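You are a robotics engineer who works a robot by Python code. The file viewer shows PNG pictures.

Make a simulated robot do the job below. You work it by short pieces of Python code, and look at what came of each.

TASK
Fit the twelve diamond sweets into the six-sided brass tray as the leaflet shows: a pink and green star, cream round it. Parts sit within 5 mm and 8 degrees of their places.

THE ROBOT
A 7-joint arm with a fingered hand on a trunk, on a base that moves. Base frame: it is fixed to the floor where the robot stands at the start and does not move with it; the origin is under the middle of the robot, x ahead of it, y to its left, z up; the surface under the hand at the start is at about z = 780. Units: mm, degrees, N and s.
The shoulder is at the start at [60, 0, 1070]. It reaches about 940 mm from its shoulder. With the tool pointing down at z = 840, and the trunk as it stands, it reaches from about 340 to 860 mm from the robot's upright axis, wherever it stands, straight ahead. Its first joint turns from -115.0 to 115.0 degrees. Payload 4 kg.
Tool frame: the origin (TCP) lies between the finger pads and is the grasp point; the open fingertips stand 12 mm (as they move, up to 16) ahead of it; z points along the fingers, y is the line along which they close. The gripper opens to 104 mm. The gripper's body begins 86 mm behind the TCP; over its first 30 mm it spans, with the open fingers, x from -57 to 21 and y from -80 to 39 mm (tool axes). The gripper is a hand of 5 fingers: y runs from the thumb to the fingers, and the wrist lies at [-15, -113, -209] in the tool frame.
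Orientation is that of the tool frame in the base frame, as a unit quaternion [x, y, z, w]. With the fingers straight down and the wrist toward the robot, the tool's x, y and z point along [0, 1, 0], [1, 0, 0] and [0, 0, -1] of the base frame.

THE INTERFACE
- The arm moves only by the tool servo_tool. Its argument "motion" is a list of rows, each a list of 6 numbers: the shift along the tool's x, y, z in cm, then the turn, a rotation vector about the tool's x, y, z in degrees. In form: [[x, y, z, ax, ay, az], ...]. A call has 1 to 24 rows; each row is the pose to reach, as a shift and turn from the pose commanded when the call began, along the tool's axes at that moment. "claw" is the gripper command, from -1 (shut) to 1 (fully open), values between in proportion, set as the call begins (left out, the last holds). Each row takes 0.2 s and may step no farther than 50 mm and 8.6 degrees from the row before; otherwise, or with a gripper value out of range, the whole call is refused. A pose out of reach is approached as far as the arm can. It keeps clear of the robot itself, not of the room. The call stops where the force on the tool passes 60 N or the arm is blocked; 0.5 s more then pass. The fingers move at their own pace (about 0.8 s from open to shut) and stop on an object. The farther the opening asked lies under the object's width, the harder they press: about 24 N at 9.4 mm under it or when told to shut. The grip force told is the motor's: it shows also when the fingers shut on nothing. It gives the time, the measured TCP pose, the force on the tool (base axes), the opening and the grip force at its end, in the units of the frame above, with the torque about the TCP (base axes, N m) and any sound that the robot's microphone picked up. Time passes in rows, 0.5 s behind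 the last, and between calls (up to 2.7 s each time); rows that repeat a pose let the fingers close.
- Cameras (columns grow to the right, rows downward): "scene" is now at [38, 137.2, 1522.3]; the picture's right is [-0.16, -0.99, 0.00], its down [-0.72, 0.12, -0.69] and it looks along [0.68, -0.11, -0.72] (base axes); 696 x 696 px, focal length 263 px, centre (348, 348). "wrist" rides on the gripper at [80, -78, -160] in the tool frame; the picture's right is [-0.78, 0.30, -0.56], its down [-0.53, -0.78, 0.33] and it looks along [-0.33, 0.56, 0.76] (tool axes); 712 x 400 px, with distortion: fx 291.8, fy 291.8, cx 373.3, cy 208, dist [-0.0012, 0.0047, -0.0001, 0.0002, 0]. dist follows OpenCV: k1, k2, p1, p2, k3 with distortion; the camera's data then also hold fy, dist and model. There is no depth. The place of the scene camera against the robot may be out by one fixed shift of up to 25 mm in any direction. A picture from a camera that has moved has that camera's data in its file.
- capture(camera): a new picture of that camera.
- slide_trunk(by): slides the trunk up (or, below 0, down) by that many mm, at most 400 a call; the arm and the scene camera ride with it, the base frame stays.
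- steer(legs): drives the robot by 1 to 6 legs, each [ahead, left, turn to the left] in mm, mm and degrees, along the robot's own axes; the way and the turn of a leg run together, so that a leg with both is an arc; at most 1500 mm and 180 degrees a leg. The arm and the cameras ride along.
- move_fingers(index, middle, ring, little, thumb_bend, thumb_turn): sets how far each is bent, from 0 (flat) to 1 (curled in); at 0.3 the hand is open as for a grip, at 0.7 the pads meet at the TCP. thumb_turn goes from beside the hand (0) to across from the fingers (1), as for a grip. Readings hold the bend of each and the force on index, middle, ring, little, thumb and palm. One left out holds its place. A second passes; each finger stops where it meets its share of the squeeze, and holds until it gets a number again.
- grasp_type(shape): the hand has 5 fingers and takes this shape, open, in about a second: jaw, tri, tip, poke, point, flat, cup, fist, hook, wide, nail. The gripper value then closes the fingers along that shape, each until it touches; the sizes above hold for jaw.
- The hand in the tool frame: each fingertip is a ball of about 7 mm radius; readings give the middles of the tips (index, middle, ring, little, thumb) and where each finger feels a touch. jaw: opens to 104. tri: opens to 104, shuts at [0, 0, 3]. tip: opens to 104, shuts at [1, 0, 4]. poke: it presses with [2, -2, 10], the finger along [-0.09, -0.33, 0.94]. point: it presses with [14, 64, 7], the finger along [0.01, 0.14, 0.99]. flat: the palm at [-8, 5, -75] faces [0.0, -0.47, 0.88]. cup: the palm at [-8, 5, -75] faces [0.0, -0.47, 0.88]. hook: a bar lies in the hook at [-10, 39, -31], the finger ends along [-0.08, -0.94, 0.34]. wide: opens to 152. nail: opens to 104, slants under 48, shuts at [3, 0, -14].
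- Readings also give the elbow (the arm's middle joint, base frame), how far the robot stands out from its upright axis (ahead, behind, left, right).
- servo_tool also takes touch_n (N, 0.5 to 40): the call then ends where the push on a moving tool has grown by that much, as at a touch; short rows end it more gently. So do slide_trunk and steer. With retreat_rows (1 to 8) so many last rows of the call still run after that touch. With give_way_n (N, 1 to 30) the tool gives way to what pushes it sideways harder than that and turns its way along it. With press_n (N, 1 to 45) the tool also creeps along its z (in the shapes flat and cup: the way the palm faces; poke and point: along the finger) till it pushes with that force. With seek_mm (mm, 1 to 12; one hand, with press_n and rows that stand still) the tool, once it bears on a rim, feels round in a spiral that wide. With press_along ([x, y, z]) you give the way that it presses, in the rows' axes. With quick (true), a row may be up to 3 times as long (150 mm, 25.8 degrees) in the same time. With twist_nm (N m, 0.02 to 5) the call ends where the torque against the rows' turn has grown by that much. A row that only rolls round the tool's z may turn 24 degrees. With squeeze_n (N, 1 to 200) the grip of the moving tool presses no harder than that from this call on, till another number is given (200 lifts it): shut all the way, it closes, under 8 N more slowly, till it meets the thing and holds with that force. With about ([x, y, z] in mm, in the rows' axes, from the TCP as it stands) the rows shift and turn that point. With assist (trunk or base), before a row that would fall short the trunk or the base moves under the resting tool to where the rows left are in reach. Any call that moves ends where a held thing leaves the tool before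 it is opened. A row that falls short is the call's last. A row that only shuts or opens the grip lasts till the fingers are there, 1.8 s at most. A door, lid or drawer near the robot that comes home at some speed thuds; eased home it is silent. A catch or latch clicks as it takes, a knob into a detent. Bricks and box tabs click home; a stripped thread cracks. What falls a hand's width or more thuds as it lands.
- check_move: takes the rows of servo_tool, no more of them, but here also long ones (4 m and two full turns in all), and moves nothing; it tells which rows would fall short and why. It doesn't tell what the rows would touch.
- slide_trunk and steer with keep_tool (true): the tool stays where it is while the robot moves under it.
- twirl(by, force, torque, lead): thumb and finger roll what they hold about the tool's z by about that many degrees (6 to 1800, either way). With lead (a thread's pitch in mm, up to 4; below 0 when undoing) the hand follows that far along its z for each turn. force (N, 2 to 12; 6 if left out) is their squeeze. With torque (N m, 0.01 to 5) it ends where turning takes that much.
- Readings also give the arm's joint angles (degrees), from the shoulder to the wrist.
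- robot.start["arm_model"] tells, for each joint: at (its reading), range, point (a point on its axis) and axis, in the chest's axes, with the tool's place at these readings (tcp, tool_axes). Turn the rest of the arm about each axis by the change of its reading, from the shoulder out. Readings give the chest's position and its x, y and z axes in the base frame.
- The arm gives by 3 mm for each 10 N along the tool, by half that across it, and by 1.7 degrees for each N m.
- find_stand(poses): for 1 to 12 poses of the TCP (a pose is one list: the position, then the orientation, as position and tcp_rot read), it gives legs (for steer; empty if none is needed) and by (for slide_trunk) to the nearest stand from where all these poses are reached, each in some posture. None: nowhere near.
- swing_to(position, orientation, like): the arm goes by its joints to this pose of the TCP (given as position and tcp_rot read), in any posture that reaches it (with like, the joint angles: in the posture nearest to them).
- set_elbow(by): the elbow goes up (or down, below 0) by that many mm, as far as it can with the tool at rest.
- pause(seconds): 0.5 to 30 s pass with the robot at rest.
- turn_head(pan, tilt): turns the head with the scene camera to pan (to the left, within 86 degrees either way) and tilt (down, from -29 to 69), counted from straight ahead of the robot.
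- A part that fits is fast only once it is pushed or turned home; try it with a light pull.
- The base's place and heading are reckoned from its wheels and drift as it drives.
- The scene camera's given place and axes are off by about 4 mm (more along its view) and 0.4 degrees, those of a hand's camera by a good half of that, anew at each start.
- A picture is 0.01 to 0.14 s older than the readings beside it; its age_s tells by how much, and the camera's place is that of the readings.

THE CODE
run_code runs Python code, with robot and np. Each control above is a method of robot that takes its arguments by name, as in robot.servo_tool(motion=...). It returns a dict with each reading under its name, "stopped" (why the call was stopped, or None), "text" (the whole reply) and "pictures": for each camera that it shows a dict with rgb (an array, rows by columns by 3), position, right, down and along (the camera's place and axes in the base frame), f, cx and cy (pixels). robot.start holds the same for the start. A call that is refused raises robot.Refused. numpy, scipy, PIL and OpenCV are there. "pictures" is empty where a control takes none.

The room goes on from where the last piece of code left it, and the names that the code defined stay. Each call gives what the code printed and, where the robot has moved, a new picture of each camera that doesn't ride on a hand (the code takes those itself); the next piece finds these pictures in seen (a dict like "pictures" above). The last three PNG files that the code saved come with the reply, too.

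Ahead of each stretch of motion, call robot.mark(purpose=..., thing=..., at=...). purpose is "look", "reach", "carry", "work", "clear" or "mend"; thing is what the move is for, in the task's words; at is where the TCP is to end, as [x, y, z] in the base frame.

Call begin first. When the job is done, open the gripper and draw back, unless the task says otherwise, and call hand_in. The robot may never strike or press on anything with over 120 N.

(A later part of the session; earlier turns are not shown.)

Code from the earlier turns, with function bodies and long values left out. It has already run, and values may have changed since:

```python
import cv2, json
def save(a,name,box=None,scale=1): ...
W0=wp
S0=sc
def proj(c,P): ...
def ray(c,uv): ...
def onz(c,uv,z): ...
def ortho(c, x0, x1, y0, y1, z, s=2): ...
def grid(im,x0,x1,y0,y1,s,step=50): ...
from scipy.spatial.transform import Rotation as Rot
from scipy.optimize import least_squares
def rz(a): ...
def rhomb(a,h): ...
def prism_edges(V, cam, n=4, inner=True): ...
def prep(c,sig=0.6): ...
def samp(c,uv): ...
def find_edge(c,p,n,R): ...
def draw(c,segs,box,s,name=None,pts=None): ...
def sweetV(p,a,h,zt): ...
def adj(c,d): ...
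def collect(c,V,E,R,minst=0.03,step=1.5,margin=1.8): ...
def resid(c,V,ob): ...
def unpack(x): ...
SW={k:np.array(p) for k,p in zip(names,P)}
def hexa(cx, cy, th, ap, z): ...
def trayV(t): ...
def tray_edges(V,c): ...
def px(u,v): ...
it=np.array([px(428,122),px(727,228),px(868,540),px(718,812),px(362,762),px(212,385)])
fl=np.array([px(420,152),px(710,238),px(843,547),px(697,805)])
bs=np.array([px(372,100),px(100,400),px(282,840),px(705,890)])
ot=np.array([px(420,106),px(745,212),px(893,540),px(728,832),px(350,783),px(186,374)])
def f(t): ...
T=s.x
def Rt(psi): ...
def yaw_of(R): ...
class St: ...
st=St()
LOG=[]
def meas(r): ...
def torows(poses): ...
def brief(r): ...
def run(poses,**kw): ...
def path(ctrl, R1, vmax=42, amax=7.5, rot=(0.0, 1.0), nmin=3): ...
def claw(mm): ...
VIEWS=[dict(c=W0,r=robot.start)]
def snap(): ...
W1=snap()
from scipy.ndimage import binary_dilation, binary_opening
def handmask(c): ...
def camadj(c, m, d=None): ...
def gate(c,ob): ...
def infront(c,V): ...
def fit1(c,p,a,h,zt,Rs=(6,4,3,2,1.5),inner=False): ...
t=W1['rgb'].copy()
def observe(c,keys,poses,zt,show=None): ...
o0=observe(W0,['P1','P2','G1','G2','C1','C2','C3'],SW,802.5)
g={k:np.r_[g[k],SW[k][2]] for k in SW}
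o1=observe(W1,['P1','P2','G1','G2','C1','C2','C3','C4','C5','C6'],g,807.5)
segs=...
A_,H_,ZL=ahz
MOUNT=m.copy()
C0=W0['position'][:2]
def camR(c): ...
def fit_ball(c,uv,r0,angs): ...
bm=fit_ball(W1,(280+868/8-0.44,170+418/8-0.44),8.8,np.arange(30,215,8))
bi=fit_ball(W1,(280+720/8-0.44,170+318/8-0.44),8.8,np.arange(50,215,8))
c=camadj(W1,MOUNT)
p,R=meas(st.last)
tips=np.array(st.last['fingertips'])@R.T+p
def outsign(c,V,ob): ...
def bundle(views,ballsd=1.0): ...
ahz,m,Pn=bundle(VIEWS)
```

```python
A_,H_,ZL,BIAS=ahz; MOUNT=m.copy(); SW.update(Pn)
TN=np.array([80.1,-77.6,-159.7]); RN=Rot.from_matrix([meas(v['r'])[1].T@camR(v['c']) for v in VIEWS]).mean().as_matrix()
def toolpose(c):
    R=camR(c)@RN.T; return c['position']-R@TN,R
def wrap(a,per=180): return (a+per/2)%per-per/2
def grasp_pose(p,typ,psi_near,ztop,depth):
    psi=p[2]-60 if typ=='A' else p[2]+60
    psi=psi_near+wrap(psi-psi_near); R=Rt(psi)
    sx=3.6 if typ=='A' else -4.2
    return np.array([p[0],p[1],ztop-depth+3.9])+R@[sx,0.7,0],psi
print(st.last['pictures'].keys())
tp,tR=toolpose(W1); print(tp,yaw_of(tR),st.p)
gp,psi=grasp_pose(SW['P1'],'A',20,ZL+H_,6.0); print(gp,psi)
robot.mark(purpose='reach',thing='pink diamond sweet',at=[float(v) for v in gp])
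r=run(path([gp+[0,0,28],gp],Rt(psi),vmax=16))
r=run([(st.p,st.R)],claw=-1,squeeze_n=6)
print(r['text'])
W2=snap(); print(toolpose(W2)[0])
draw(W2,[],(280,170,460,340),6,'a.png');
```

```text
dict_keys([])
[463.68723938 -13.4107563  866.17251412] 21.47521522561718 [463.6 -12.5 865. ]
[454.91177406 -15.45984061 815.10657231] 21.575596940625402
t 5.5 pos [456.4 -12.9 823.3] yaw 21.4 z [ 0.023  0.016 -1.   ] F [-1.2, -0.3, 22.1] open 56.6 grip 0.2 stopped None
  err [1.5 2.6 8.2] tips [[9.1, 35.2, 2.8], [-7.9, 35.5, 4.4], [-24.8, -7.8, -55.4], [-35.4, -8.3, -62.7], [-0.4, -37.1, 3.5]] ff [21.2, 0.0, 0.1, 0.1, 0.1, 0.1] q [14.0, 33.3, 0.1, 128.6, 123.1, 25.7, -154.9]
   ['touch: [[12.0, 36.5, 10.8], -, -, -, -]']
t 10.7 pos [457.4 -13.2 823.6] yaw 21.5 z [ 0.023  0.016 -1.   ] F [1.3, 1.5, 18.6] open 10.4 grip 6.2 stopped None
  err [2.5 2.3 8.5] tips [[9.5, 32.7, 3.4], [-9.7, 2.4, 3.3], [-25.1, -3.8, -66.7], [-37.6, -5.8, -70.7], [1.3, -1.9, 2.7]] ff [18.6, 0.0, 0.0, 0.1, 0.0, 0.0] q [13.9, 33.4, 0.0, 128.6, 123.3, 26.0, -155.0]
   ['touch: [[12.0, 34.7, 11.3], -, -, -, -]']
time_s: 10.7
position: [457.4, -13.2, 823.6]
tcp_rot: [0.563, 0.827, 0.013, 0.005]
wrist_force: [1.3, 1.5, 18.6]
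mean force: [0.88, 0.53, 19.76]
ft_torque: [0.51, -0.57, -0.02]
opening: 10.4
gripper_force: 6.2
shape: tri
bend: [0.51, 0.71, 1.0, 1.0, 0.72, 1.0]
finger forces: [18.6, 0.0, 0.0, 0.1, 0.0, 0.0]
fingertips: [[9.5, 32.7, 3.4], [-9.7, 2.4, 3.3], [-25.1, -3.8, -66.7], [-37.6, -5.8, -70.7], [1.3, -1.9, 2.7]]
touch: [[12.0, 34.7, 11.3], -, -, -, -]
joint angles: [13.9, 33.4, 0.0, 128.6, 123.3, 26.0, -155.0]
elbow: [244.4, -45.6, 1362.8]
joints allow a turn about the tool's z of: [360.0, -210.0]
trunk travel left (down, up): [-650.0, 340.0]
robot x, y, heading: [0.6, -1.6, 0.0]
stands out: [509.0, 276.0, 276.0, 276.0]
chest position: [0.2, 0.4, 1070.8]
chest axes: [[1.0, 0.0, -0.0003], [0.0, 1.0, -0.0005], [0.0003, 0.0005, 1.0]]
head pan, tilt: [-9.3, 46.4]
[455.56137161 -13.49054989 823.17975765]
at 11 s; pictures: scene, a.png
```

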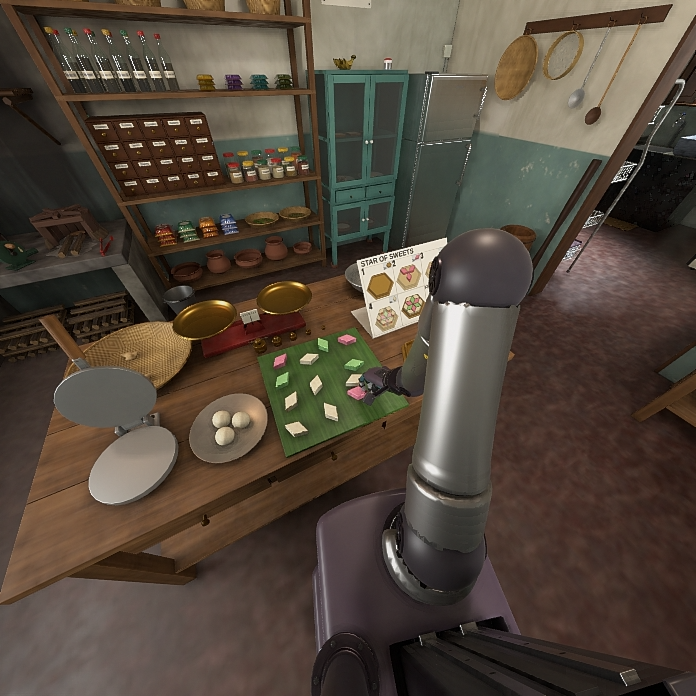

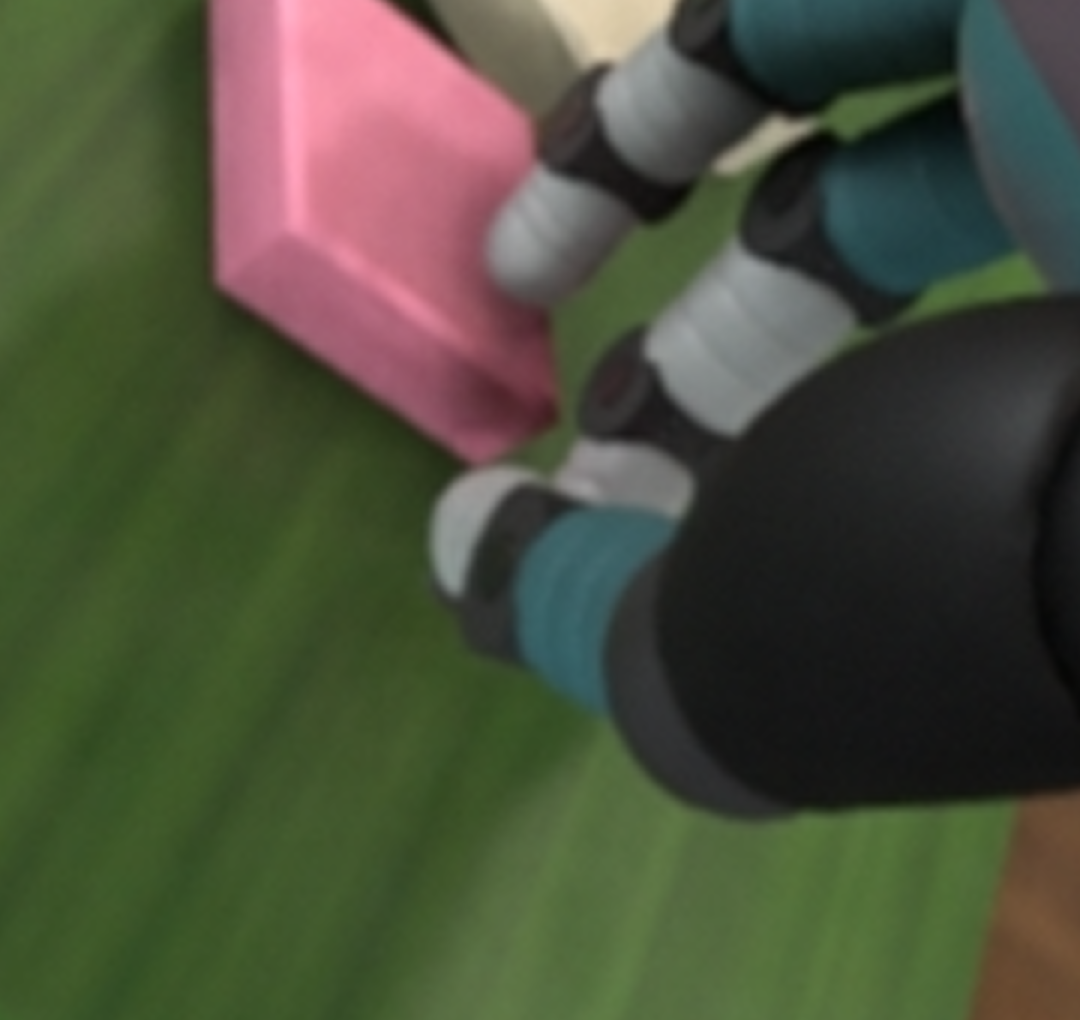

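```python
c=camadj(W2,MOUNT); segs=[]
for k,p in SW.items():
    V=sweetV(p,A_,H_,ZL+H_)
    if infront(c,V): segs+=[(V[i],V[j]) for i,j,_ in prism_edges(V,c)]
p,R=meas(st.last); tips=np.array(st.last['fingertips'])@R.T+p
draw(c,segs,(0,0,712,400),2,'a.png',pts=proj(c,tips[[0,1,4]]))
S1=seen['scene']
save(np.hstack([S0['rgb'][360:430,325:410],S1['rgb'][360:430,325:410]]),'b.png',None,8)
print(tips.round(1)); print(LOG[-2]['text'])
print(onz(c,np.array([[280+295/6,170+228/6],[280+530/6,170+120/6],[280+555/6,170+415/6]]),817.2))
```

```text
[[484.4   7.7 821.1]
 [463.3 -21.3 820.3]
 [461.5 -39.  890. ]
 [464.2 -51.4 893.9]
 [455.2 -12.6 820.9]]
time_s: 5.5
position: [456.4, -12.9, 823.3]
tcp_rot: [0.563, 0.826, 0.013, 0.005]
wrist_force: [-1.2, -0.3, 22.1]
ft_torque: [0.51, -0.62, 0.01]
opening: 56.6
gripper_force: 0.2
shape: tri
bend: [0.49, 0.48, 0.95, 0.96, 0.48, 1.0]
finger forces: [21.2, 0.0, 0.1, 0.1, 0.1, 0.1]
fingertips: [[9.1, 35.2, 2.8], [-7.9, 35.5, 4.4], [-24.8, -7.8, -55.4], [-35.4, -8.3, -62.7], [-0.4, -37.1, 3.5]]
touch: [[12.0, 36.5, 10.8], -, -, -, -]
joint angles: [14.0, 33.3, 0.1, 128.6, 123.1, 25.7, -154.9]
elbow: [248.4, -45.3, 1361.1]
joints allow a turn about the tool's z of: [360.0, -210.0]
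trunk travel left (down, up): [-650.0, 340.0]
robot x, y, heading: [0.6, -1.6, 0.0]
stands out: [525.0, 276.0, 276.0, 276.0]
chest position: [-0.2, 1.5, 1070.5]
chest axes: [[1.0, 0.0, 0.0003], [0.0, 1.0, -0.0003], [-0.0003, 0.0003, 1.0]]
head pan, tilt: [-9.3, 46.4]
[[460.71582343  26.76362492 817.2       ]
 [498.75288771  18.92306479 817.2       ]
 [472.60516045  -9.43133045 817.2       ]]
at 11 s; pictures: a.png, b.png
```

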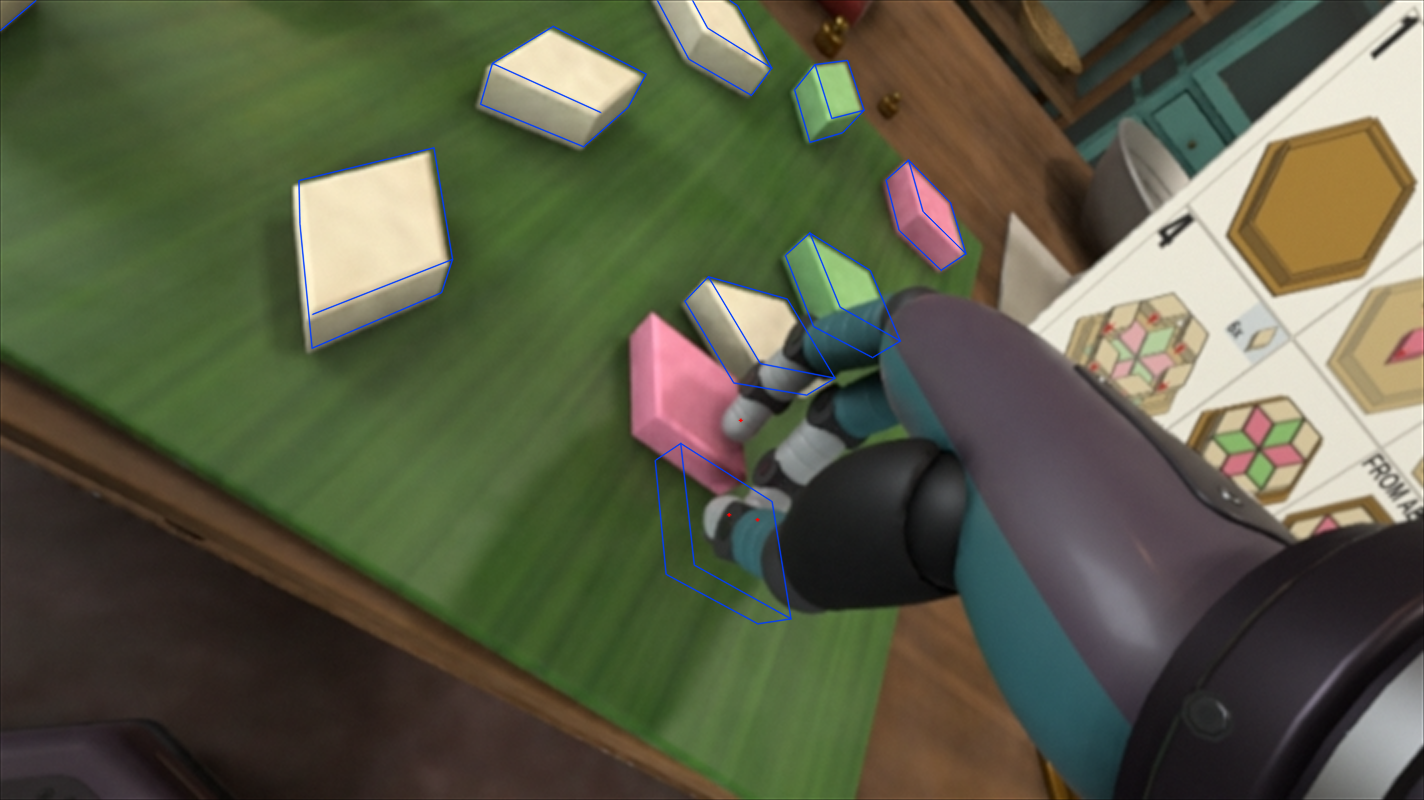

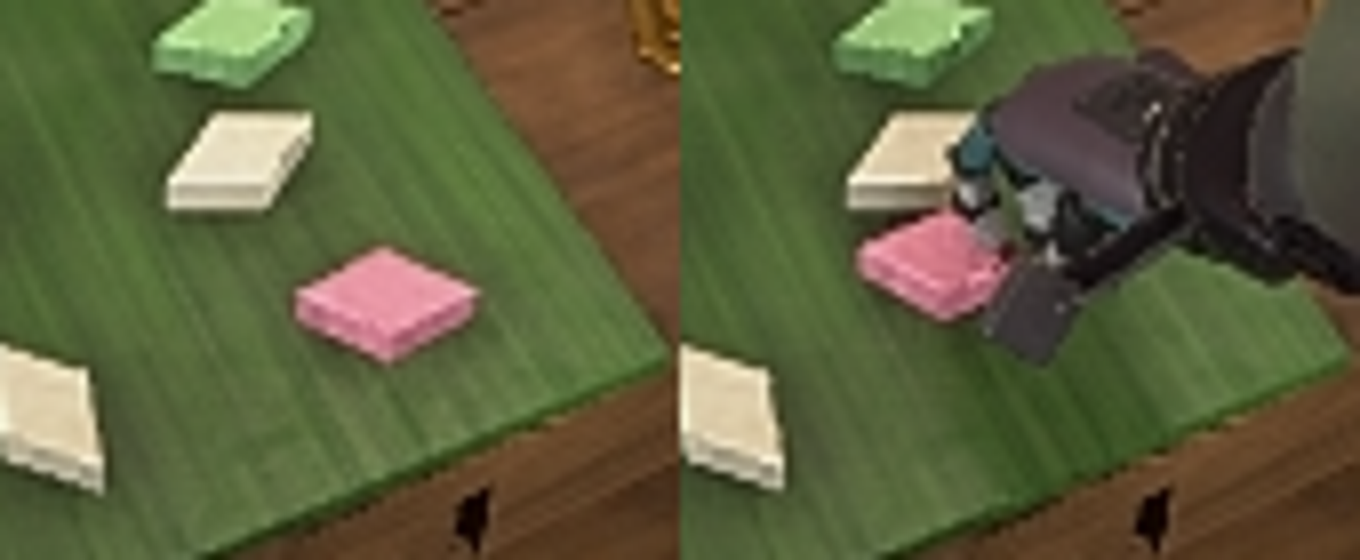

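```python
VIEWS[0]['o'].pop('P1',None); P1old=VIEWS[1]['o'].pop('P1',None)
SW['P1']=np.array([480,23,78.])
VIEWS[2]['o']=observe(camadj(W2,MOUNT),['P1','P2','G1','G2','C1','C2','C3','C4'],SW,ZL+H_)
print({k:(o[0].round(1).tolist(),len(o[1]),round(float(o[2]),2)) for k,o in VIEWS[2]['o'].items()})
VIEWS[2]['sd']=2.5
def bundle(views,ballsd=1.0,ztop=(814.8,1.0)):
    ks=sorted({k for v in views for k in v.get('o',{})}); nv=len(views)
    x0=np.concatenate([[A_,H_,ZL,0],MOUNT,np.zeros(6*nv)]+[SW[k] for k in ks])
    sdv=np.array([v.get('sd',1.0) for v in views])[:,None]
    def f(x):
        a,h,z,bias=x[:4]; m=x[4:10]; D=x[10:10+6*nv].reshape(nv,6); P=x[10+6*nv:].reshape(-1,3); r=[];b=[]
        for v,d in zip(views,D):
            c=camadj(v['c'],m,d)
            for k,o in v.get('o',{}).items():
                ob=o[1]; V=sweetV(P[ks.index(k)],a,h,z+h); r.append((resid(c,V,ob)+bias*outsign(c,V,ob))/0.4)
            for T_,uv in v.get('balls',[]): b+=list((proj(camadj(v['c'],m),T_)-uv)/ballsd)
        pri=np.r_[m[:3]/2.5,m[3:]/0.25,(D[:,:3]/0.4/sdv).ravel(),(D[:,3:]/0.08/sdv).ravel(),bias/0.5,b,(z+h-ztop[0])/ztop[1]]
        r=np.concatenate(r); r=np.sign(r)*np.sqrt(2*0.25*(np.sqrt(1+(r/0.5)**2)-1))
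        return np.r_[r,pri]
    s=least_squares(f,x0); x=s.x; cov=np.linalg.inv(s.jac.T@s.jac); sd=np.sqrt(np.diag(cov))
    print('a,h,z,bias',x[:4].round(2),sd[:4].round(2),'mount',x[4:10].round(2),sd[4:10].round(2),'med',np.median(abs(s.fun))*0.4)
    print(x[10:10+6*nv].reshape(nv,6).round(2))
    return x[:4],x[4:10],dict(zip(ks,x[10+6*nv:].reshape(-1,3)))
np.set_printoptions(suppress=True,linewidth=160)
ahz,m,Pn=bundle(VIEWS); print({k:v.round(1).tolist() for k,v in Pn.items()})
```

```text
{'P1': ([479.6, 23.6, 77.8], 118, 0.1), 'P2': ([722.4, 20.8, 80.5], 78, 0.14), 'G1': ([596.2, 16.0, 95.6], 54, 0.05), 'G2': ([709.2, 112.9, 25.3], 62, 0.11), 'C1': ([530.4, 24.9, -70.4], 69, 0.08), 'C2': ([647.4, 168.1, -74.1], 69, 0.11), 'C3': ([531.9, 153.0, -12.5], 125, 0.06), 'C4': ([426.7, 117.9, 30.3], 184, 0.2)}
a,h,z,bias [ 40.37  19.47 795.56   0.08] [0.13 0.11 0.93 0.05] mount [ 0.57  2.54  2.54 -0.32 -0.12 -0.11] [0.56 0.68 1.23 0.14 0.08 0.15] med 0.07589552060292873
[[-0.03 -0.09  0.01 -0.01  0.02  0.07]
 [-0.12  0.07 -0.17 -0.01  0.01 -0.05]
 [ 0.97  0.17  0.77  0.09 -0.03 -0.07]]
{'C1': [534.5, 25.0, -70.4], 'C2': [653.7, 169.3, -74.8], 'C3': [536.7, 154.4, -12.9], 'C4': [430.2, 119.1, 30.2], 'C5': [485.5, 236.0, -28.4], 'C6': [390.8, 223.3, 66.8], 'G1': [600.8, 15.7, 95.3], 'G2': [715.5, 113.1, 25.7], 'P1': [483.2, 23.7, 77.5], 'P2': [728.0, 20.2, 80.0]}
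at 11 s; pictures: none, as the robot has not moved
```

```python
A_,H_,ZL,BIAS=ahz; MOUNT=m.copy(); SW.update(Pn)
gp,psi=grasp_pose(SW['P1'],'B',-30,ZL+H_,5.0); print(gp,psi)
hv=gp+[0,0,32]
print(robot.check_move(motion=[[float(v) for v in row] for row in torows([(hv,Rt(psi))])])['text'])
robot.mark(purpose='mend',thing='pink diamond sweet',at=[float(v) for v in hv])
r=run(path([st.p+[0,0,28]],st.R,vmax=14))
r=run(path([(st.p+hv)/2+[0,0,12],hv],Rt(psi)),claw=claw(50))
W3=snap(); print(toolpose(W3)[0])
o=observe(camadj(W3,MOUNT),list(SW),SW,ZL+H_); VIEWS[-1]['o']=o
print({k:((v[0]-SW[k]).round(1).tolist(),len(v[1]),round(float(v[2]),2)) for k,v in o.items()})
def overlay(c0,box=(0,0,712,400),s=2,name='a.png',extra=[],m=None,d=None):
    c=camadj(c0,MOUNT,d); segs=list(extra)
    for k,p in SW.items():
        V=sweetV(p,A_,H_,ZL+H_)
        if infront(c,V): segs+=[(V[i],V[j]) for i,j,_ in prism_edges(V,c)]
    draw(c,segs,box,s,name)
overlay(W3)
```

```text
[480.90339752  20.16636984 813.93705071] -42.48492235565004
every row is in reach
fingertips at the last pose, as now bent (base frame): [[511.0, 4.0, 843.0], [477.0, 11.0, 843.0], [461.0, 4.0, 912.0], [451.0, -3.0, 917.0], [480.0, 22.0, 844.0]]
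t 14.2 pos [453.6 -13.3 842.9] yaw 21.4 z [-0.005 -0.004 -1.   ] F [0.7, 0.4, 0.4] open 5.1 grip 0.1 stopped None
  err [-1.3  2.2 -0.2] tips [[9.3, 25.9, 4.2], [-8.3, 4.3, 3.9], [-25.3, -7.2, -56.0], [-36.1, -8.8, -62.2], [1.5, -5.2, 3.4]] ff [0.0, 0.0, 0.1, 0.0, 0.1, 0.0] q [17.8, 28.8, 4.9, 128.8, 114.8, 20.0, -146.6]
t 17.5 pos [481.3  19.8 846.6] yaw -42.5 z [ 0.  0. -1.] F [1.0, 0.2, 0.0] open 48.9 grip 0.1 stopped None
  err [ 0.4 -0.4  0.7] tips [[9.3, 32.5, 3.7], [-8.7, 32.4, 4.5], [-25.3, -7.2, -56.0], [-36.1, -8.8, -62.2], [-0.3, -33.2, 2.8]] ff [0.0, 0.0, 0.0, 0.0, 0.1, 0.1] q [-55.5, 42.5, -48.5, 122.5, 164.9, -7.9, -102.0]
[480.03938107  18.0287202  847.59552232]
{'P1': ([1.0, -1.2, -0.0], 134, 0.09), 'P2': ([1.7, -1.1, -0.1], 61, 0.1), 'G1': ([1.6, -0.9, -0.1], 119, 0.07), 'G2': ([2.1, -1.0, 0.2], 45, 0.04), 'C1': ([1.3, -1.1, 0.0], 126, 0.12), 'C2': ([2.1, -0.7, -0.2], 107, 0.1), 'C3': ([1.3, -0.7, -0.0], 241, 0.31), 'C4': ([-0.7, -1.1, 0.5], 81, 0.2)}
at 17 s; pictures: scene, a.png
```

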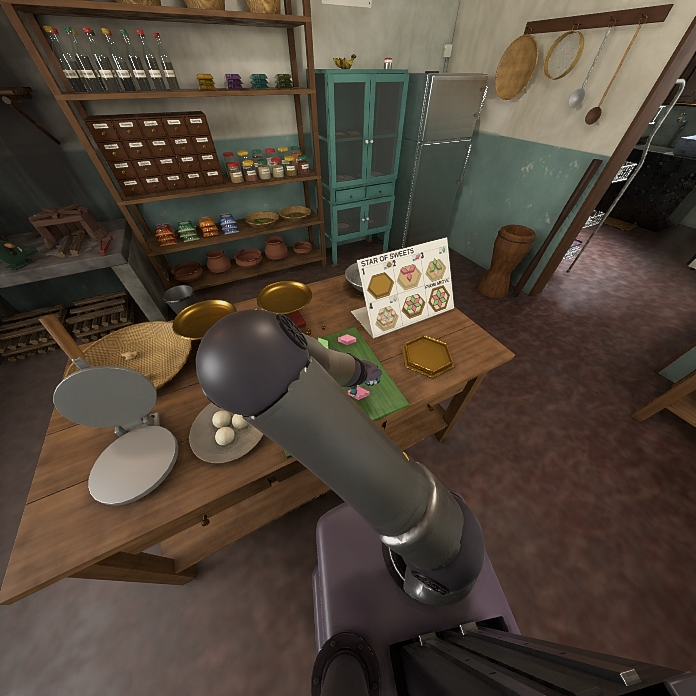

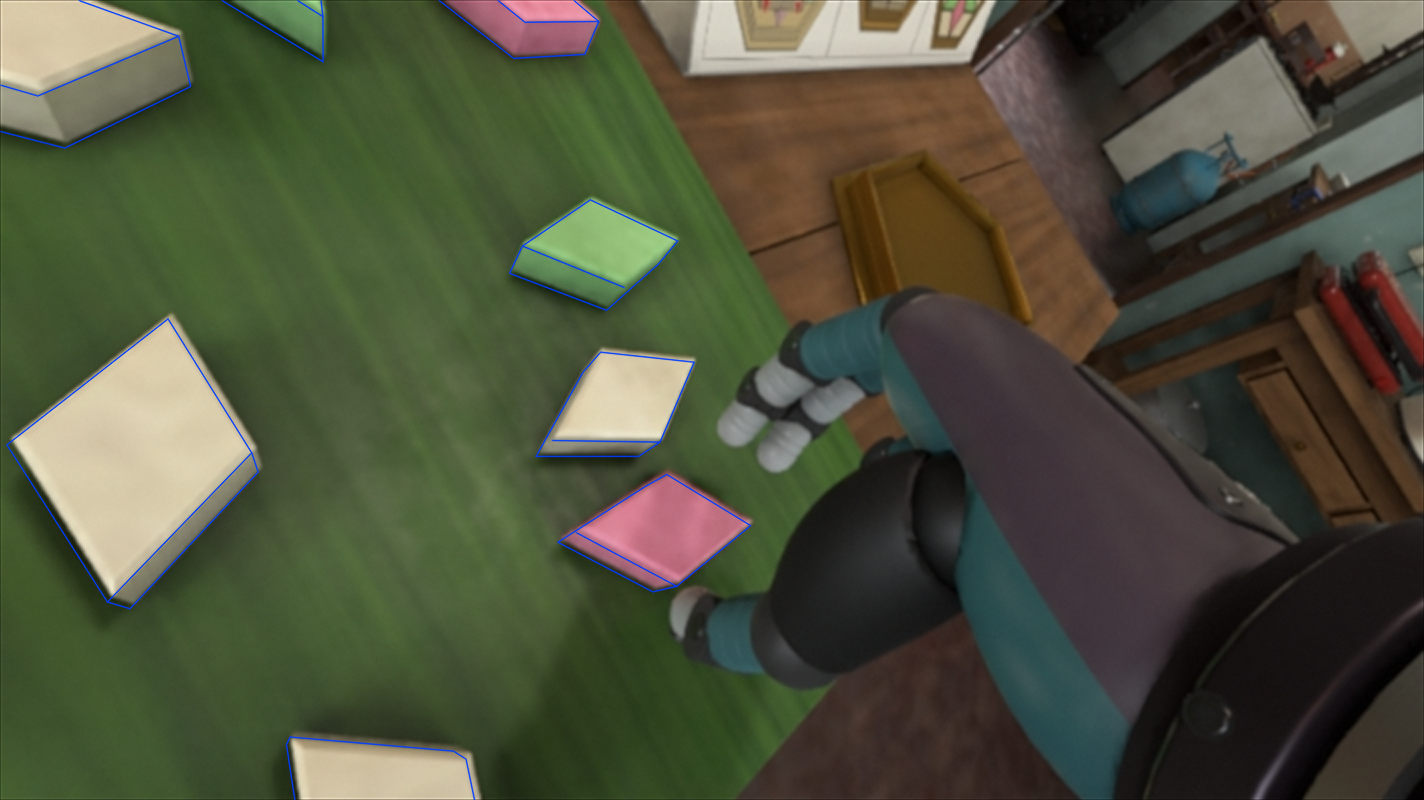

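```python
for i in range(2):
    w=robot.capture(camera='wrist'); c=w['pictures']['wrist']; tp,tR=toolpose(c); print(w['text'][:200].replace('\n',' | '),tp.round(2),tR[:,2].round(4),round(yaw_of(tR),2),c['age_s'])
tp,tR=toolpose(W3); print(tp.round(2),tR[:,2].round(4),round(yaw_of(tR),2))
print(st.last['text'])
W3b=c
VIEWS[3]['o']=o=observe(camadj(W3b,MOUNT),list(SW),SW,ZL+H_); VIEWS[3]['c']=W3b
print({k:((v[0]-SW[k]).round(1).tolist(),len(v[1]),round(float(v[2]),2)) for k,v in o.items()})
ahz,m,Pn=bundle(VIEWS); print({k:v.round(1).tolist() for k,v in Pn.items()})
```

```text
taken [480.04  18.03 847.6 ] [ 0.0004  0.0001 -1.    ] -42.46 0.04
taken [480.04  18.03 847.6 ] [ 0.0004  0.0001 -1.    ] -42.46 0.04
[480.04  18.03 847.6 ] [ 0.0004  0.0001 -1.    ] -42.46
time_s: 17.5
position: [481.3, 19.8, 846.6]
tcp_rot: [0.915, 0.403, 0.0, 0.0]
wrist_force: [1.0, 0.2, 0.0]
ft_torque: [-0.03, 0.02, 0.03]
opening: 48.9
gripper_force: 0.1
shape: tri
bend: [0.51, 0.51, 0.95, 0.96, 0.51, 1.0]
finger forces: [0.0, 0.0, 0.0, 0.0, 0.1, 0.1]
fingertips: [[9.3, 32.5, 3.7], [-8.7, 32.4, 4.5], [-25.3, -7.2, -56.0], [-36.1, -8.8, -62.2], [-0.3, -33.2, 2.8]]
joint angles: [-55.5, 42.5, -48.5, 122.5, 164.9, -7.9, -102.0]
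elbow: [193.8, 194.5, 1328.6]
joints allow a turn about the tool's z of: [300.0, -270.0]
trunk travel left (down, up): [-650.0, 340.0]
robot x, y, heading: [0.6, -1.6, 0.0]
stands out: [534.0, 276.0, 276.0, 276.0]
chest position: [1.8, 1.5, 1069.1]
chest axes: [[1.0, 0.0, -0.0012], [0.0, 1.0, -0.0013], [0.0012, 0.0013, 1.0]]
head pan, tilt: [-9.3, 46.4]
{'P1': ([1.0, -1.2, -0.0], 134, 0.09), 'P2': ([1.7, -1.1, -0.0], 61, 0.09), 'G1': ([1.6, -0.9, -0.0], 119, 0.09), 'G2': ([2.1, -1.0, 0.2], 45, 0.04), 'C1': ([1.3, -1.1, 0.0], 126, 0.12), 'C2': ([2.1, -0.7, -0.2], 107, 0.1), 'C3': ([1.3, -0.7, -0.0], 241, 0.31), 'C4': ([-0.7, -1.1, 0.5], 81, 0.21)}
a,h,z,bias [ 40.05  19.34 795.7    0.14] [0.09 0.08 0.71 0.03] mount [-0.05  3.68  3.72 -0.19  0.18 -0.18] [0.46 0.53 0.87 0.11 0.07 0.12] med 0.09533569751976322
[[-0.03  0.36  0.35 -0.01  0.08  0.09]
 [ 0.2  -0.4   0.38 -0.13  0.15 -0.1 ]
 [ 1.59 -0.68  1.96 -0.02  0.2  -0.09]
 [-0.43  0.15 -1.09 -0.19 -0.2  -0.01]]
{'C1': [534.9, 22.9, -70.3], 'C2': [653.4, 166.5, -74.8], 'C3': [536.8, 151.5, -12.8], 'C4': [430.5, 116.5, 30.3], 'C5': [485.4, 232.4, -28.3], 'C6': [391.3, 219.6, 66.8], 'G1': [601.2, 13.7, 95.4], 'G2': [715.4, 110.7, 26.1], 'P1': [483.7, 21.6, 77.6], 'P2': [728.4, 18.0, 80.3]}
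at 17 s; pictures: none, as the robot has not moved
```

```python
def rv(d): return Rot.from_rotvec(np.radians(d)).as_matrix()
def setprior(v,cmd=None):
    p1,R1=meas(v['r']); p2,R2=toolpose(v['c']); ps=[p1,p2]; Rs=[R1,R2]
    if cmd is not None: ps.append(cmd[0]); Rs.append(cmd[1])
    v['cmd']=cmd; v['p']=np.mean(ps,0); v['R']=Rot.from_matrix(Rs).mean().as_matrix(); v.setdefault('d',np.zeros(6))
setprior(VIEWS[0]); setprior(VIEWS[1],(np.array([463.6,-12.5,865]),Rt(21.6))); setprior(VIEWS[2]); setprior(VIEWS[3],(st.p.copy(),st.R.copy()))
VIEWS[2]['sd']=1.3
def vtool(v,d=None):
    d=v['d'] if d is None else d
    return v['p']+d[:3],rv(d[3:])@v['R']
def vcam(v,d=None,m=None):
    m=MOUNT if m is None else m
    c=v['c']; prep(c); handmask(c); o=dict(c); p,R=vtool(v,d)
    o['position']=p+R@(TN+RN@m[:3]); o['right'],o['down'],o['along']=(R@RN@rv(m[3:])).T
    return o
def tcam(c,m=None):
    m=MOUNT if m is None else m
    prep(c); handmask(c); o=dict(c); o['position']=TN+RN@m[:3]; o['right'],o['down'],o['along']=(RN@rv(m[3:])).T
    return o
ft=lambda v:np.array(v['r']['fingertips'])
VIEWS[1]['balls']=[(ft(VIEWS[1])[0],bi[0]),(ft(VIEWS[1])[1],bm[0])]
b0=fit_ball(W3b,(368,214),9,np.arange(30,225,8)); b1=fit_ball(W3b,(387.5,227),9,np.arange(30,215,8)); print(b0,b1)
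VIEWS[3]['balls']=[(ft(VIEWS[3])[0],b0[0]),(ft(VIEWS[3])[1],b1[0])]
b2=fit_ball(W2,(370,211.5),9,np.arange(50,225,8)); print(b2)
VIEWS[2]['balls']=[(ft(VIEWS[2])[0],b2[0])]; VIEWS[2]['contact']=(ft(VIEWS[2])[0],6.6)
def bundle(views,ballsd=1.5):
    ks=sorted({k for v in views for k in v.get('o',{})}); nv=len(views)
    x0=np.concatenate([[A_,H_,ZL,0],MOUNT]+[v['d'] for v in views]+[SW[k] for k in ks])
    sdv=np.array([v.get('sd',1.0) for v in views])[:,None]
    def f(x):
        a,h,z,bias=x[:4]; m=x[4:10]; D=x[10:10+6*nv].reshape(nv,6); P=x[10+6*nv:].reshape(-1,3); r=[];b=[]
        for v,d in zip(views,D):
            c=vcam(v,d,m)
            for k,o in v.get('o',{}).items():
                ob=o[1]; V=sweetV(P[ks.index(k)],a,h,z+h); r.append((resid(c,V,ob)+bias*outsign(c,V,ob))/0.4)
            for T_,uv in v.get('balls',[]): b+=list((proj(tcam(v['c'],m),T_)-uv)/ballsd)
            if 'contact' in v:
                p,R=vtool(v,d); b.append(((p+R@v['contact'][0])[2]-v['contact'][1]-z-h)/0.8)
        pri=np.r_[m[:3]/2.5,m[3:]/0.25,(D[:,:3]/0.6/sdv).ravel(),(D[:,3:]/0.1/sdv).ravel(),bias/0.5,b]
        r=np.concatenate(r); r=np.sign(r)*np.sqrt(2*0.25*(np.sqrt(1+(r/0.5)**2)-1))
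        f.b=b
        return np.r_[r,pri]
    s=least_squares(f,x0); x=s.x; f(x); cov=np.linalg.inv(s.jac.T@s.jac); sd=np.sqrt(np.diag(cov))
    print('a,h,z,bias',x[:4].round(2),sd[:4].round(2),'mount',x[4:10].round(2),sd[4:10].round(2),'med',np.median(abs(s.fun))*0.4,'b',np.round(f.b,1))
    D=x[10:10+6*nv].reshape(nv,6); print(D.round(2))
    for v,d in zip(views,D): v['d']=d.copy()
    return x[:4],x[4:10],dict(zip(ks,x[10+6*nv:].reshape(-1,3)))
ahz,m,Pn=bundle(VIEWS); A_,H_,ZL,BIAS=ahz; MOUNT=m.copy(); SW.update(Pn)
print({k:v.round(1).tolist() for k,v in Pn.items()})
for v in VIEWS: print(vtool(v)[0].round(1),v['cmd'][0] if v['cmd'] else None)
```

```text
(array([367.96691466, 212.9819389 ]), np.float64(9.631119089270387)) (array([387.73413272, 226.07582558]), np.float64(9.461031828084193))
(array([370.49770994, 210.66205493]), np.float64(9.369882875262316))
a,h,z,bias [ 40.13  19.37 794.78   0.17] [0.11 0.09 0.77 0.03] mount [-0.77  2.54  2.83 -0.29  0.25 -0.12] [0.48 0.57 0.89 0.12 0.08 0.14] med 0.09457141292862858 b [ 0.4 -0.1 -1.   0.5 -1.4  0.7  0.7  0.2 -0.5 -0.6 -0.2]
[[ 0.3   0.88  0.85 -0.06  0.11  0.13]
 [ 0.24 -0.35 -0.23 -0.11  0.2  -0.13]
 [ 0.59 -0.23  0.42 -0.02  0.14 -0.05]
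 [-0.88 -0.39 -0.86 -0.26 -0.31  0.01]]
{'C1': [535.6, 24.6, -70.3], 'C2': [654.6, 168.4, -74.9], 'C3': [537.6, 153.6, -12.9], 'C4': [431.0, 118.7, 30.2], 'C5': [486.2, 234.7, -28.3], 'C6': [391.9, 222.2, 66.7], 'G1': [602.1, 15.2, 95.4], 'G2': [716.8, 112.3, 26.0], 'P1': [484.3, 23.4, 77.5], 'P2': [729.8, 19.3, 80.3]}
[ 442.5 -185.9 1105.8] None
[463.9 -13.5 865.7] [463.6 -12.5 865. ]
[457.1 -13.6 823.8] None
[479.9  18.9 845.8] [480.90339752  20.16636984 845.93705071]
at 17 s; pictures: none, as the robot has not moved
```

```python
def snap():
    c=robot.capture(camera='wrist')['pictures']['wrist']; v=dict(c=c,r=st.last); setprior(v,(st.p.copy(),st.R.copy())); VIEWS.append(v); return v
def sweetV6(q,a=None,h=None):
    # in the tool frame: middle of top face, angle of long axis, two tilts
    a=A_ if a is None else a; h=H_ if h is None else h
    R=rv(np.array([q[4],q[5],0]))@Rt(0).T@rz(q[3])
    return rhomb(a,h)@R.T+q[:3]
def fit_held(v,q0,Rs=(6,4,3,2,1.5),sd=(5,5,3,5,1.0,1.0),inner=False):
    c=tcam(v['c']); q=np.array(q0,float); q0=q.copy()
    for R in Rs:
        V=sweetV6(q); ob=gate(c,collect(c,V,prism_edges(V,c,inner=inner),R,minst=0.03))
        if len(ob)<10: return q,0,9,None
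        sg=outsign(c,V,ob)
        def f(x):
            r=(resid(c,sweetV6(x),ob)+BIAS*sg)/0.4; r=np.sign(r)*np.sqrt(2*0.25*(np.sqrt(1+(r/0.5)**2)-1))
            return np.r_[r,(x-q0)/np.array(sd)]
        s=least_squares(f,q); q=s.x
    e=np.median(abs(resid(c,sweetV6(q),ob)+BIAS*sg))
    return q,len(ob),e,np.sqrt(np.diag(np.linalg.inv(s.jac.T@s.jac)))
def show_held(v,q,name='a.png',box=(280,170,460,340),s=6):
    c=tcam(v['c']); V=sweetV6(q)
    return draw(c,[(V[i],V[j]) for i,j,_ in prism_edges(V,c)],box,s,name,pts=proj(c,ft(v)[[0,1,4]]))
def q_expect(typ,depth): return np.array([-(3.6 if typ=='A' else -4.2),-0.7,3.9-depth,60 if typ=='A' else -60,0,0])
def descend_and_grip(k,typ,v,depth,thing,sq=6):
    gp,psi=grasp_pose(SW[k],typ,yaw_of(st.R),ZL+H_,depth)
    tp,tR=vtool(v); goal=st.p+(gp-tp); psi=yaw_of(st.R)+psi-yaw_of(tR)
    robot.mark(purpose='reach',thing=thing,at=[float(x) for x in goal])
    r=run(path([[goal[0],goal[1],(goal[2]+st.p[2])/2+5],goal],Rt(psi),vmax=14),touch_n=5)
    v=snap(); q,n,e,sd=fit_held(v,q_expect(typ,depth)); print('before closing',q.round(1),n,round(e,2))
    dq=q-q_expect(typ,depth)
    if r['stopped'] or n<40 or e>0.35 or abs(dq[0])>2.5 or abs(dq[1])>4 or abs(dq[3])>6 or max(r['finger forces'])>1:
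        print('NOT closing'); show_held(v,q); return None
    r=run([(st.p,st.R)],claw=-1,squeeze_n=sq)
    v=snap(); q,n,e,sd=fit_held(v,q); print('held',q.round(2),n,round(e,2),sd.round(2)); show_held(v,q)
    return q
q=descend_and_grip('P1','B',VIEWS[3],5.0,'pink diamond sweet')
```

```text
t 19.2 pos [484.   19.8 814.2] yaw -42.5 z [ 0.  0. -1.] F [-0.4, -0.3, -0.3] open 48.9 grip 0.1 stopped None
  err [ 1.  -1.3  1.1] tips [[9.3, 32.5, 3.7], [-8.7, 32.4, 4.5], [-25.3, -7.2, -56.0], [-36.1, -8.8, -62.2], [-0.3, -33.2, 2.8]] ff [0.1, 0.0, 0.0, 0.0, 0.1, 0.0] q [-53.5, 48.6, -45.8, 121.5, 165.0, -3.7, -98.4]
before closing [  3.6  -0.6   0.8 -60.    0.4  -0.4] 148 0.08
t 20.8 pos [483.9  19.8 814.3] yaw -42.5 z [ 0.  0. -1.] F [-0.6, -0.2, 0.4] open 29.0 grip 6.6 stopped None
  err [ 0.9 -1.3  1.2] tips [[9.1, 22.4, 5.3], [-9.5, 21.8, 3.9], [-24.9, -6.8, -61.1], [-35.6, -8.6, -67.3], [0.4, -24.2, 3.1]] ff [3.2, 2.5, 0.0, 0.1, 5.8, 0.0] q [-53.6, 48.6, -45.8, 121.5, 165.0, -3.6, -98.4]
   ['touch: [[9.6, 16.9, 4.0], [-8.9, 17.3, 4.5], -, -, [-0.1, -19.3, 3.0]]']
held [  3.52  -0.93   0.74 -59.41   0.5   -0.13] 105 0.08 [0.19 0.13 0.4  0.21 0.77 0.43]
at 21 s; pictures: scene, a.png
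```

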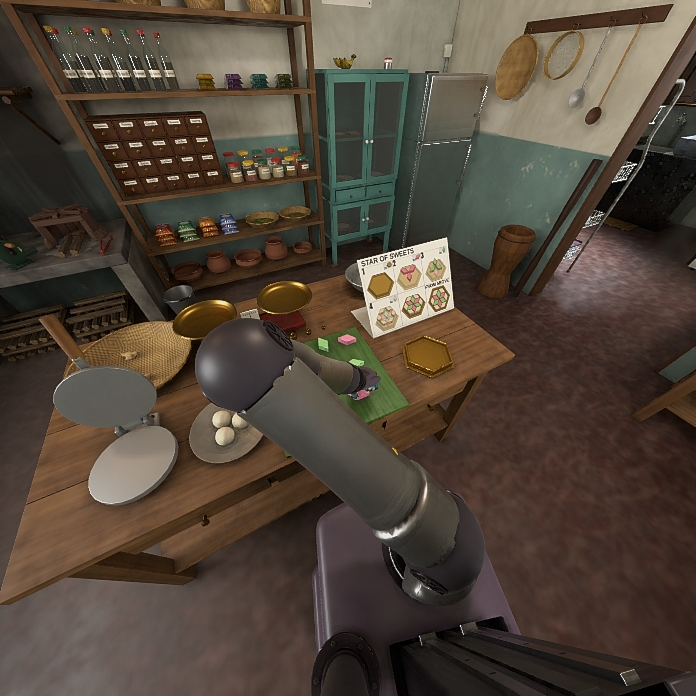

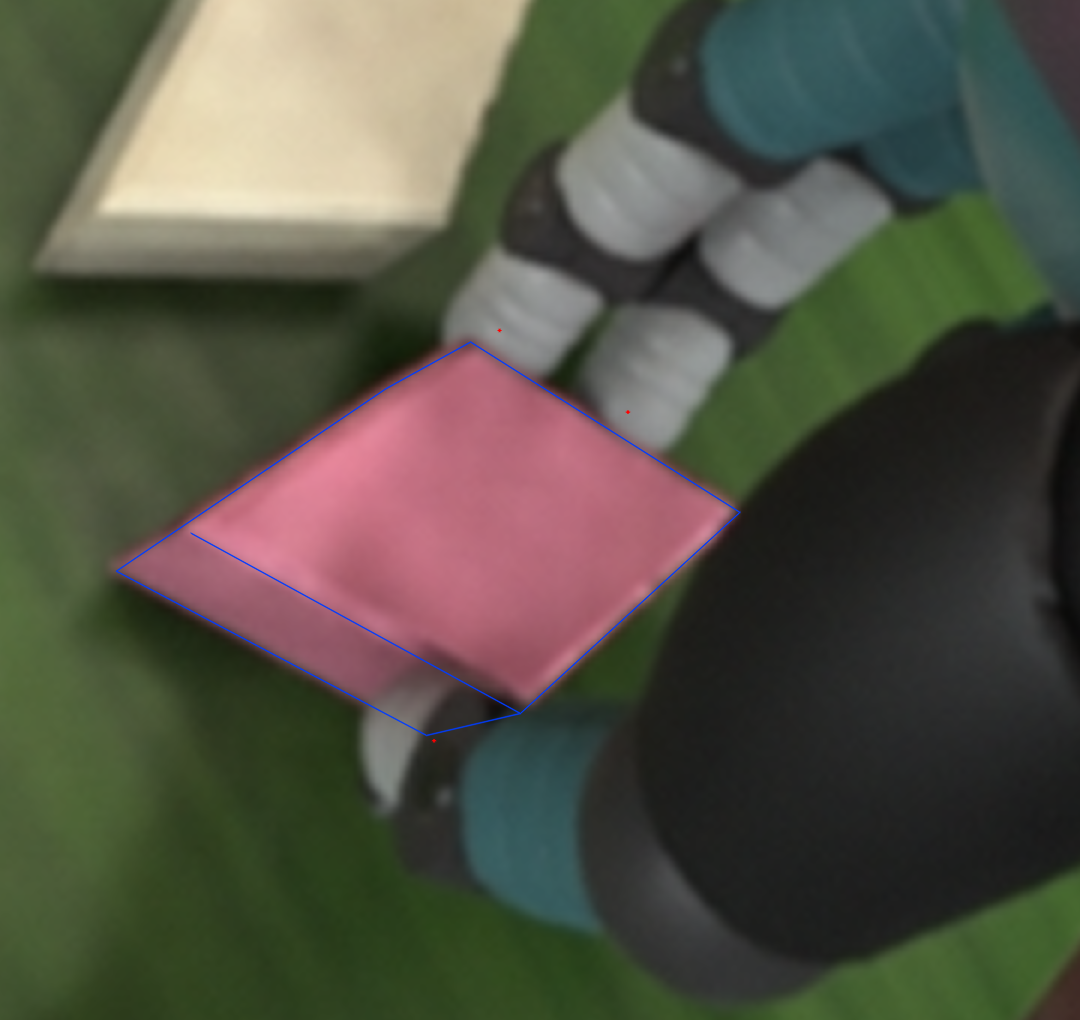

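```python
QH=q.copy()
c0=vcam(VIEWS[0]); k=(c0['position'][2]-798)/(1264.8-783)
T2=T.copy(); 
def f(t):
    V=trayV(t); r=[]
    for pts,VV in[(it,V[:6]),(fl,V[6:12]),(ot,V[12:18]),(bs,V[24:])]:
        q=proj(c0,VV)
        for p in pts: r+=list(q[np.argmin(np.linalg.norm(q-p,axis=1))]-p)
    return np.array(r+[(t[6]-798)*5])
T2=least_squares(f,[616,-259,20,73.5,78,88,798,812]).x; print(T2.round(2))
ims=[]
for v,box in[(VIEWS[3],(405,65,525,170)),(VIEWS[5],(420,40,540,145))]:
    c=vcam(v); V=trayV(T2)
    ims.append(np.hstack([draw(c,[],box,6),draw(c,[(V[i],V[j]) for i,j,_ in tray_edges(V,c)],box,6)]))
save(np.vstack(ims),'a.png')
```

```text
[ 612.22 -261.91   20.06   73.08   78.19   88.16  798.    811.72]
at 21 s; pictures: a.png
```

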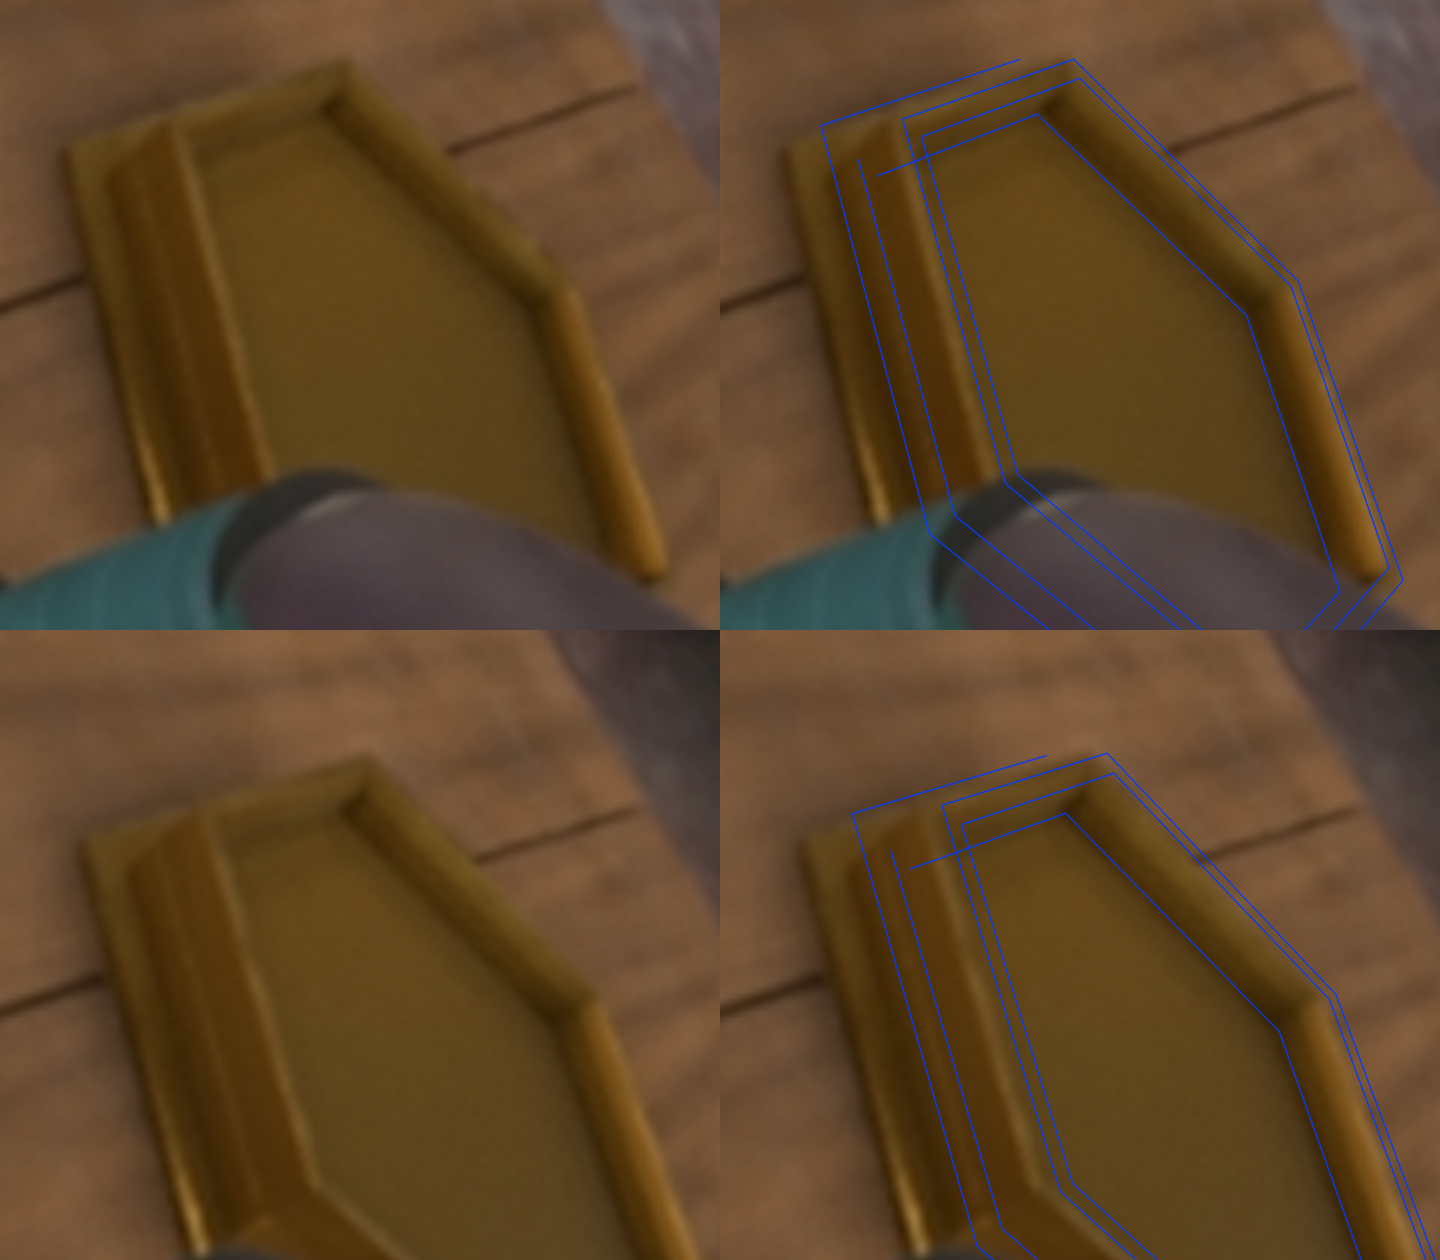

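```python
TR=T2.copy()
def slot(ang,r): return TR[:2]+r*np.array([np.cos(np.radians(TR[2]+ang)),np.sin(np.radians(TR[2]+ang))])
def tool_for(q,xy,axis,ztop,psi_near):
    # tool pose that puts the held sweet (pose q in the tool) level at xy, axis, ztop
    psi=psi_near+wrap(axis-q[3]-psi_near)
    R=Rt(psi)@rv(np.array([q[4],q[5],0])).T if False else Rt(psi)
    return np.array([xy[0],xy[1],ztop])-R@q[:3],psi
def carry(goal,psi,thing,up=75,down=35):
    robot.mark(purpose='carry',thing=thing,at=[float(x) for x in goal])
    return run(path([st.p+[0,0,up*0.55],st.p+[0,0,up+25],goal+[0,0,down+10],goal+[0,0,down*0.4],goal],Rt(psi),rot=(0.1,0.92),vmax=40))
goal,psi=tool_for(QH,slot(60,37),TR[2]+60,850,-40); print(goal,psi)
r=carry(goal,psi,'pink diamond sweet')
v=snap(); q,n,e,sd=fit_held(v,QH); print('held',q.round(2),n,round(e,2),sd.round(2))
c=vcam(v); V=trayV(TR)
draw(c,[],(200,90,520,380),4,'a.png')
draw(c,[(V[i],V[j]) for i,j,_ in tray_edges(V,c)],(200,90,520,380),4,'b.png'); show_held(v,q,'c.png');
```

```text
[ 617.03108245 -228.74451502  850.74071592] -40.53168507950147
t 24.2 pos [ 618.1 -229.2  850.6] yaw -40.4 z [-0.002 -0.005 -1.   ] F [-0.3, -0.3, -0.9] open 28.9 grip 5.6 stopped None
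  err [ 1.1 -0.5 -0.1] tips [[9.1, 22.4, 5.3], [-9.5, 21.8, 3.9], [-25.5, -4.7, -65.4], [-36.9, -5.8, -71.0], [0.4, -24.2, 3.1]] ff [3.2, 2.5, 0.0, 0.1, 5.6, 0.0] q [14.2, 45.6, -7.9, 91.5, 137.1, -11.4, -117.8]
   ['touch: [[9.0, 17.1, 3.8], [-8.7, 17.3, 4.0], -, -, [-0.5, -19.6, 2.7]]']
held [  3.72  -1.05   1.27 -59.69   0.08  -0.72] 111 0.08 [0.17 0.13 0.36 0.21 0.73 0.43]
at 24 s; pictures: scene, a.png, b.png, c.png
```

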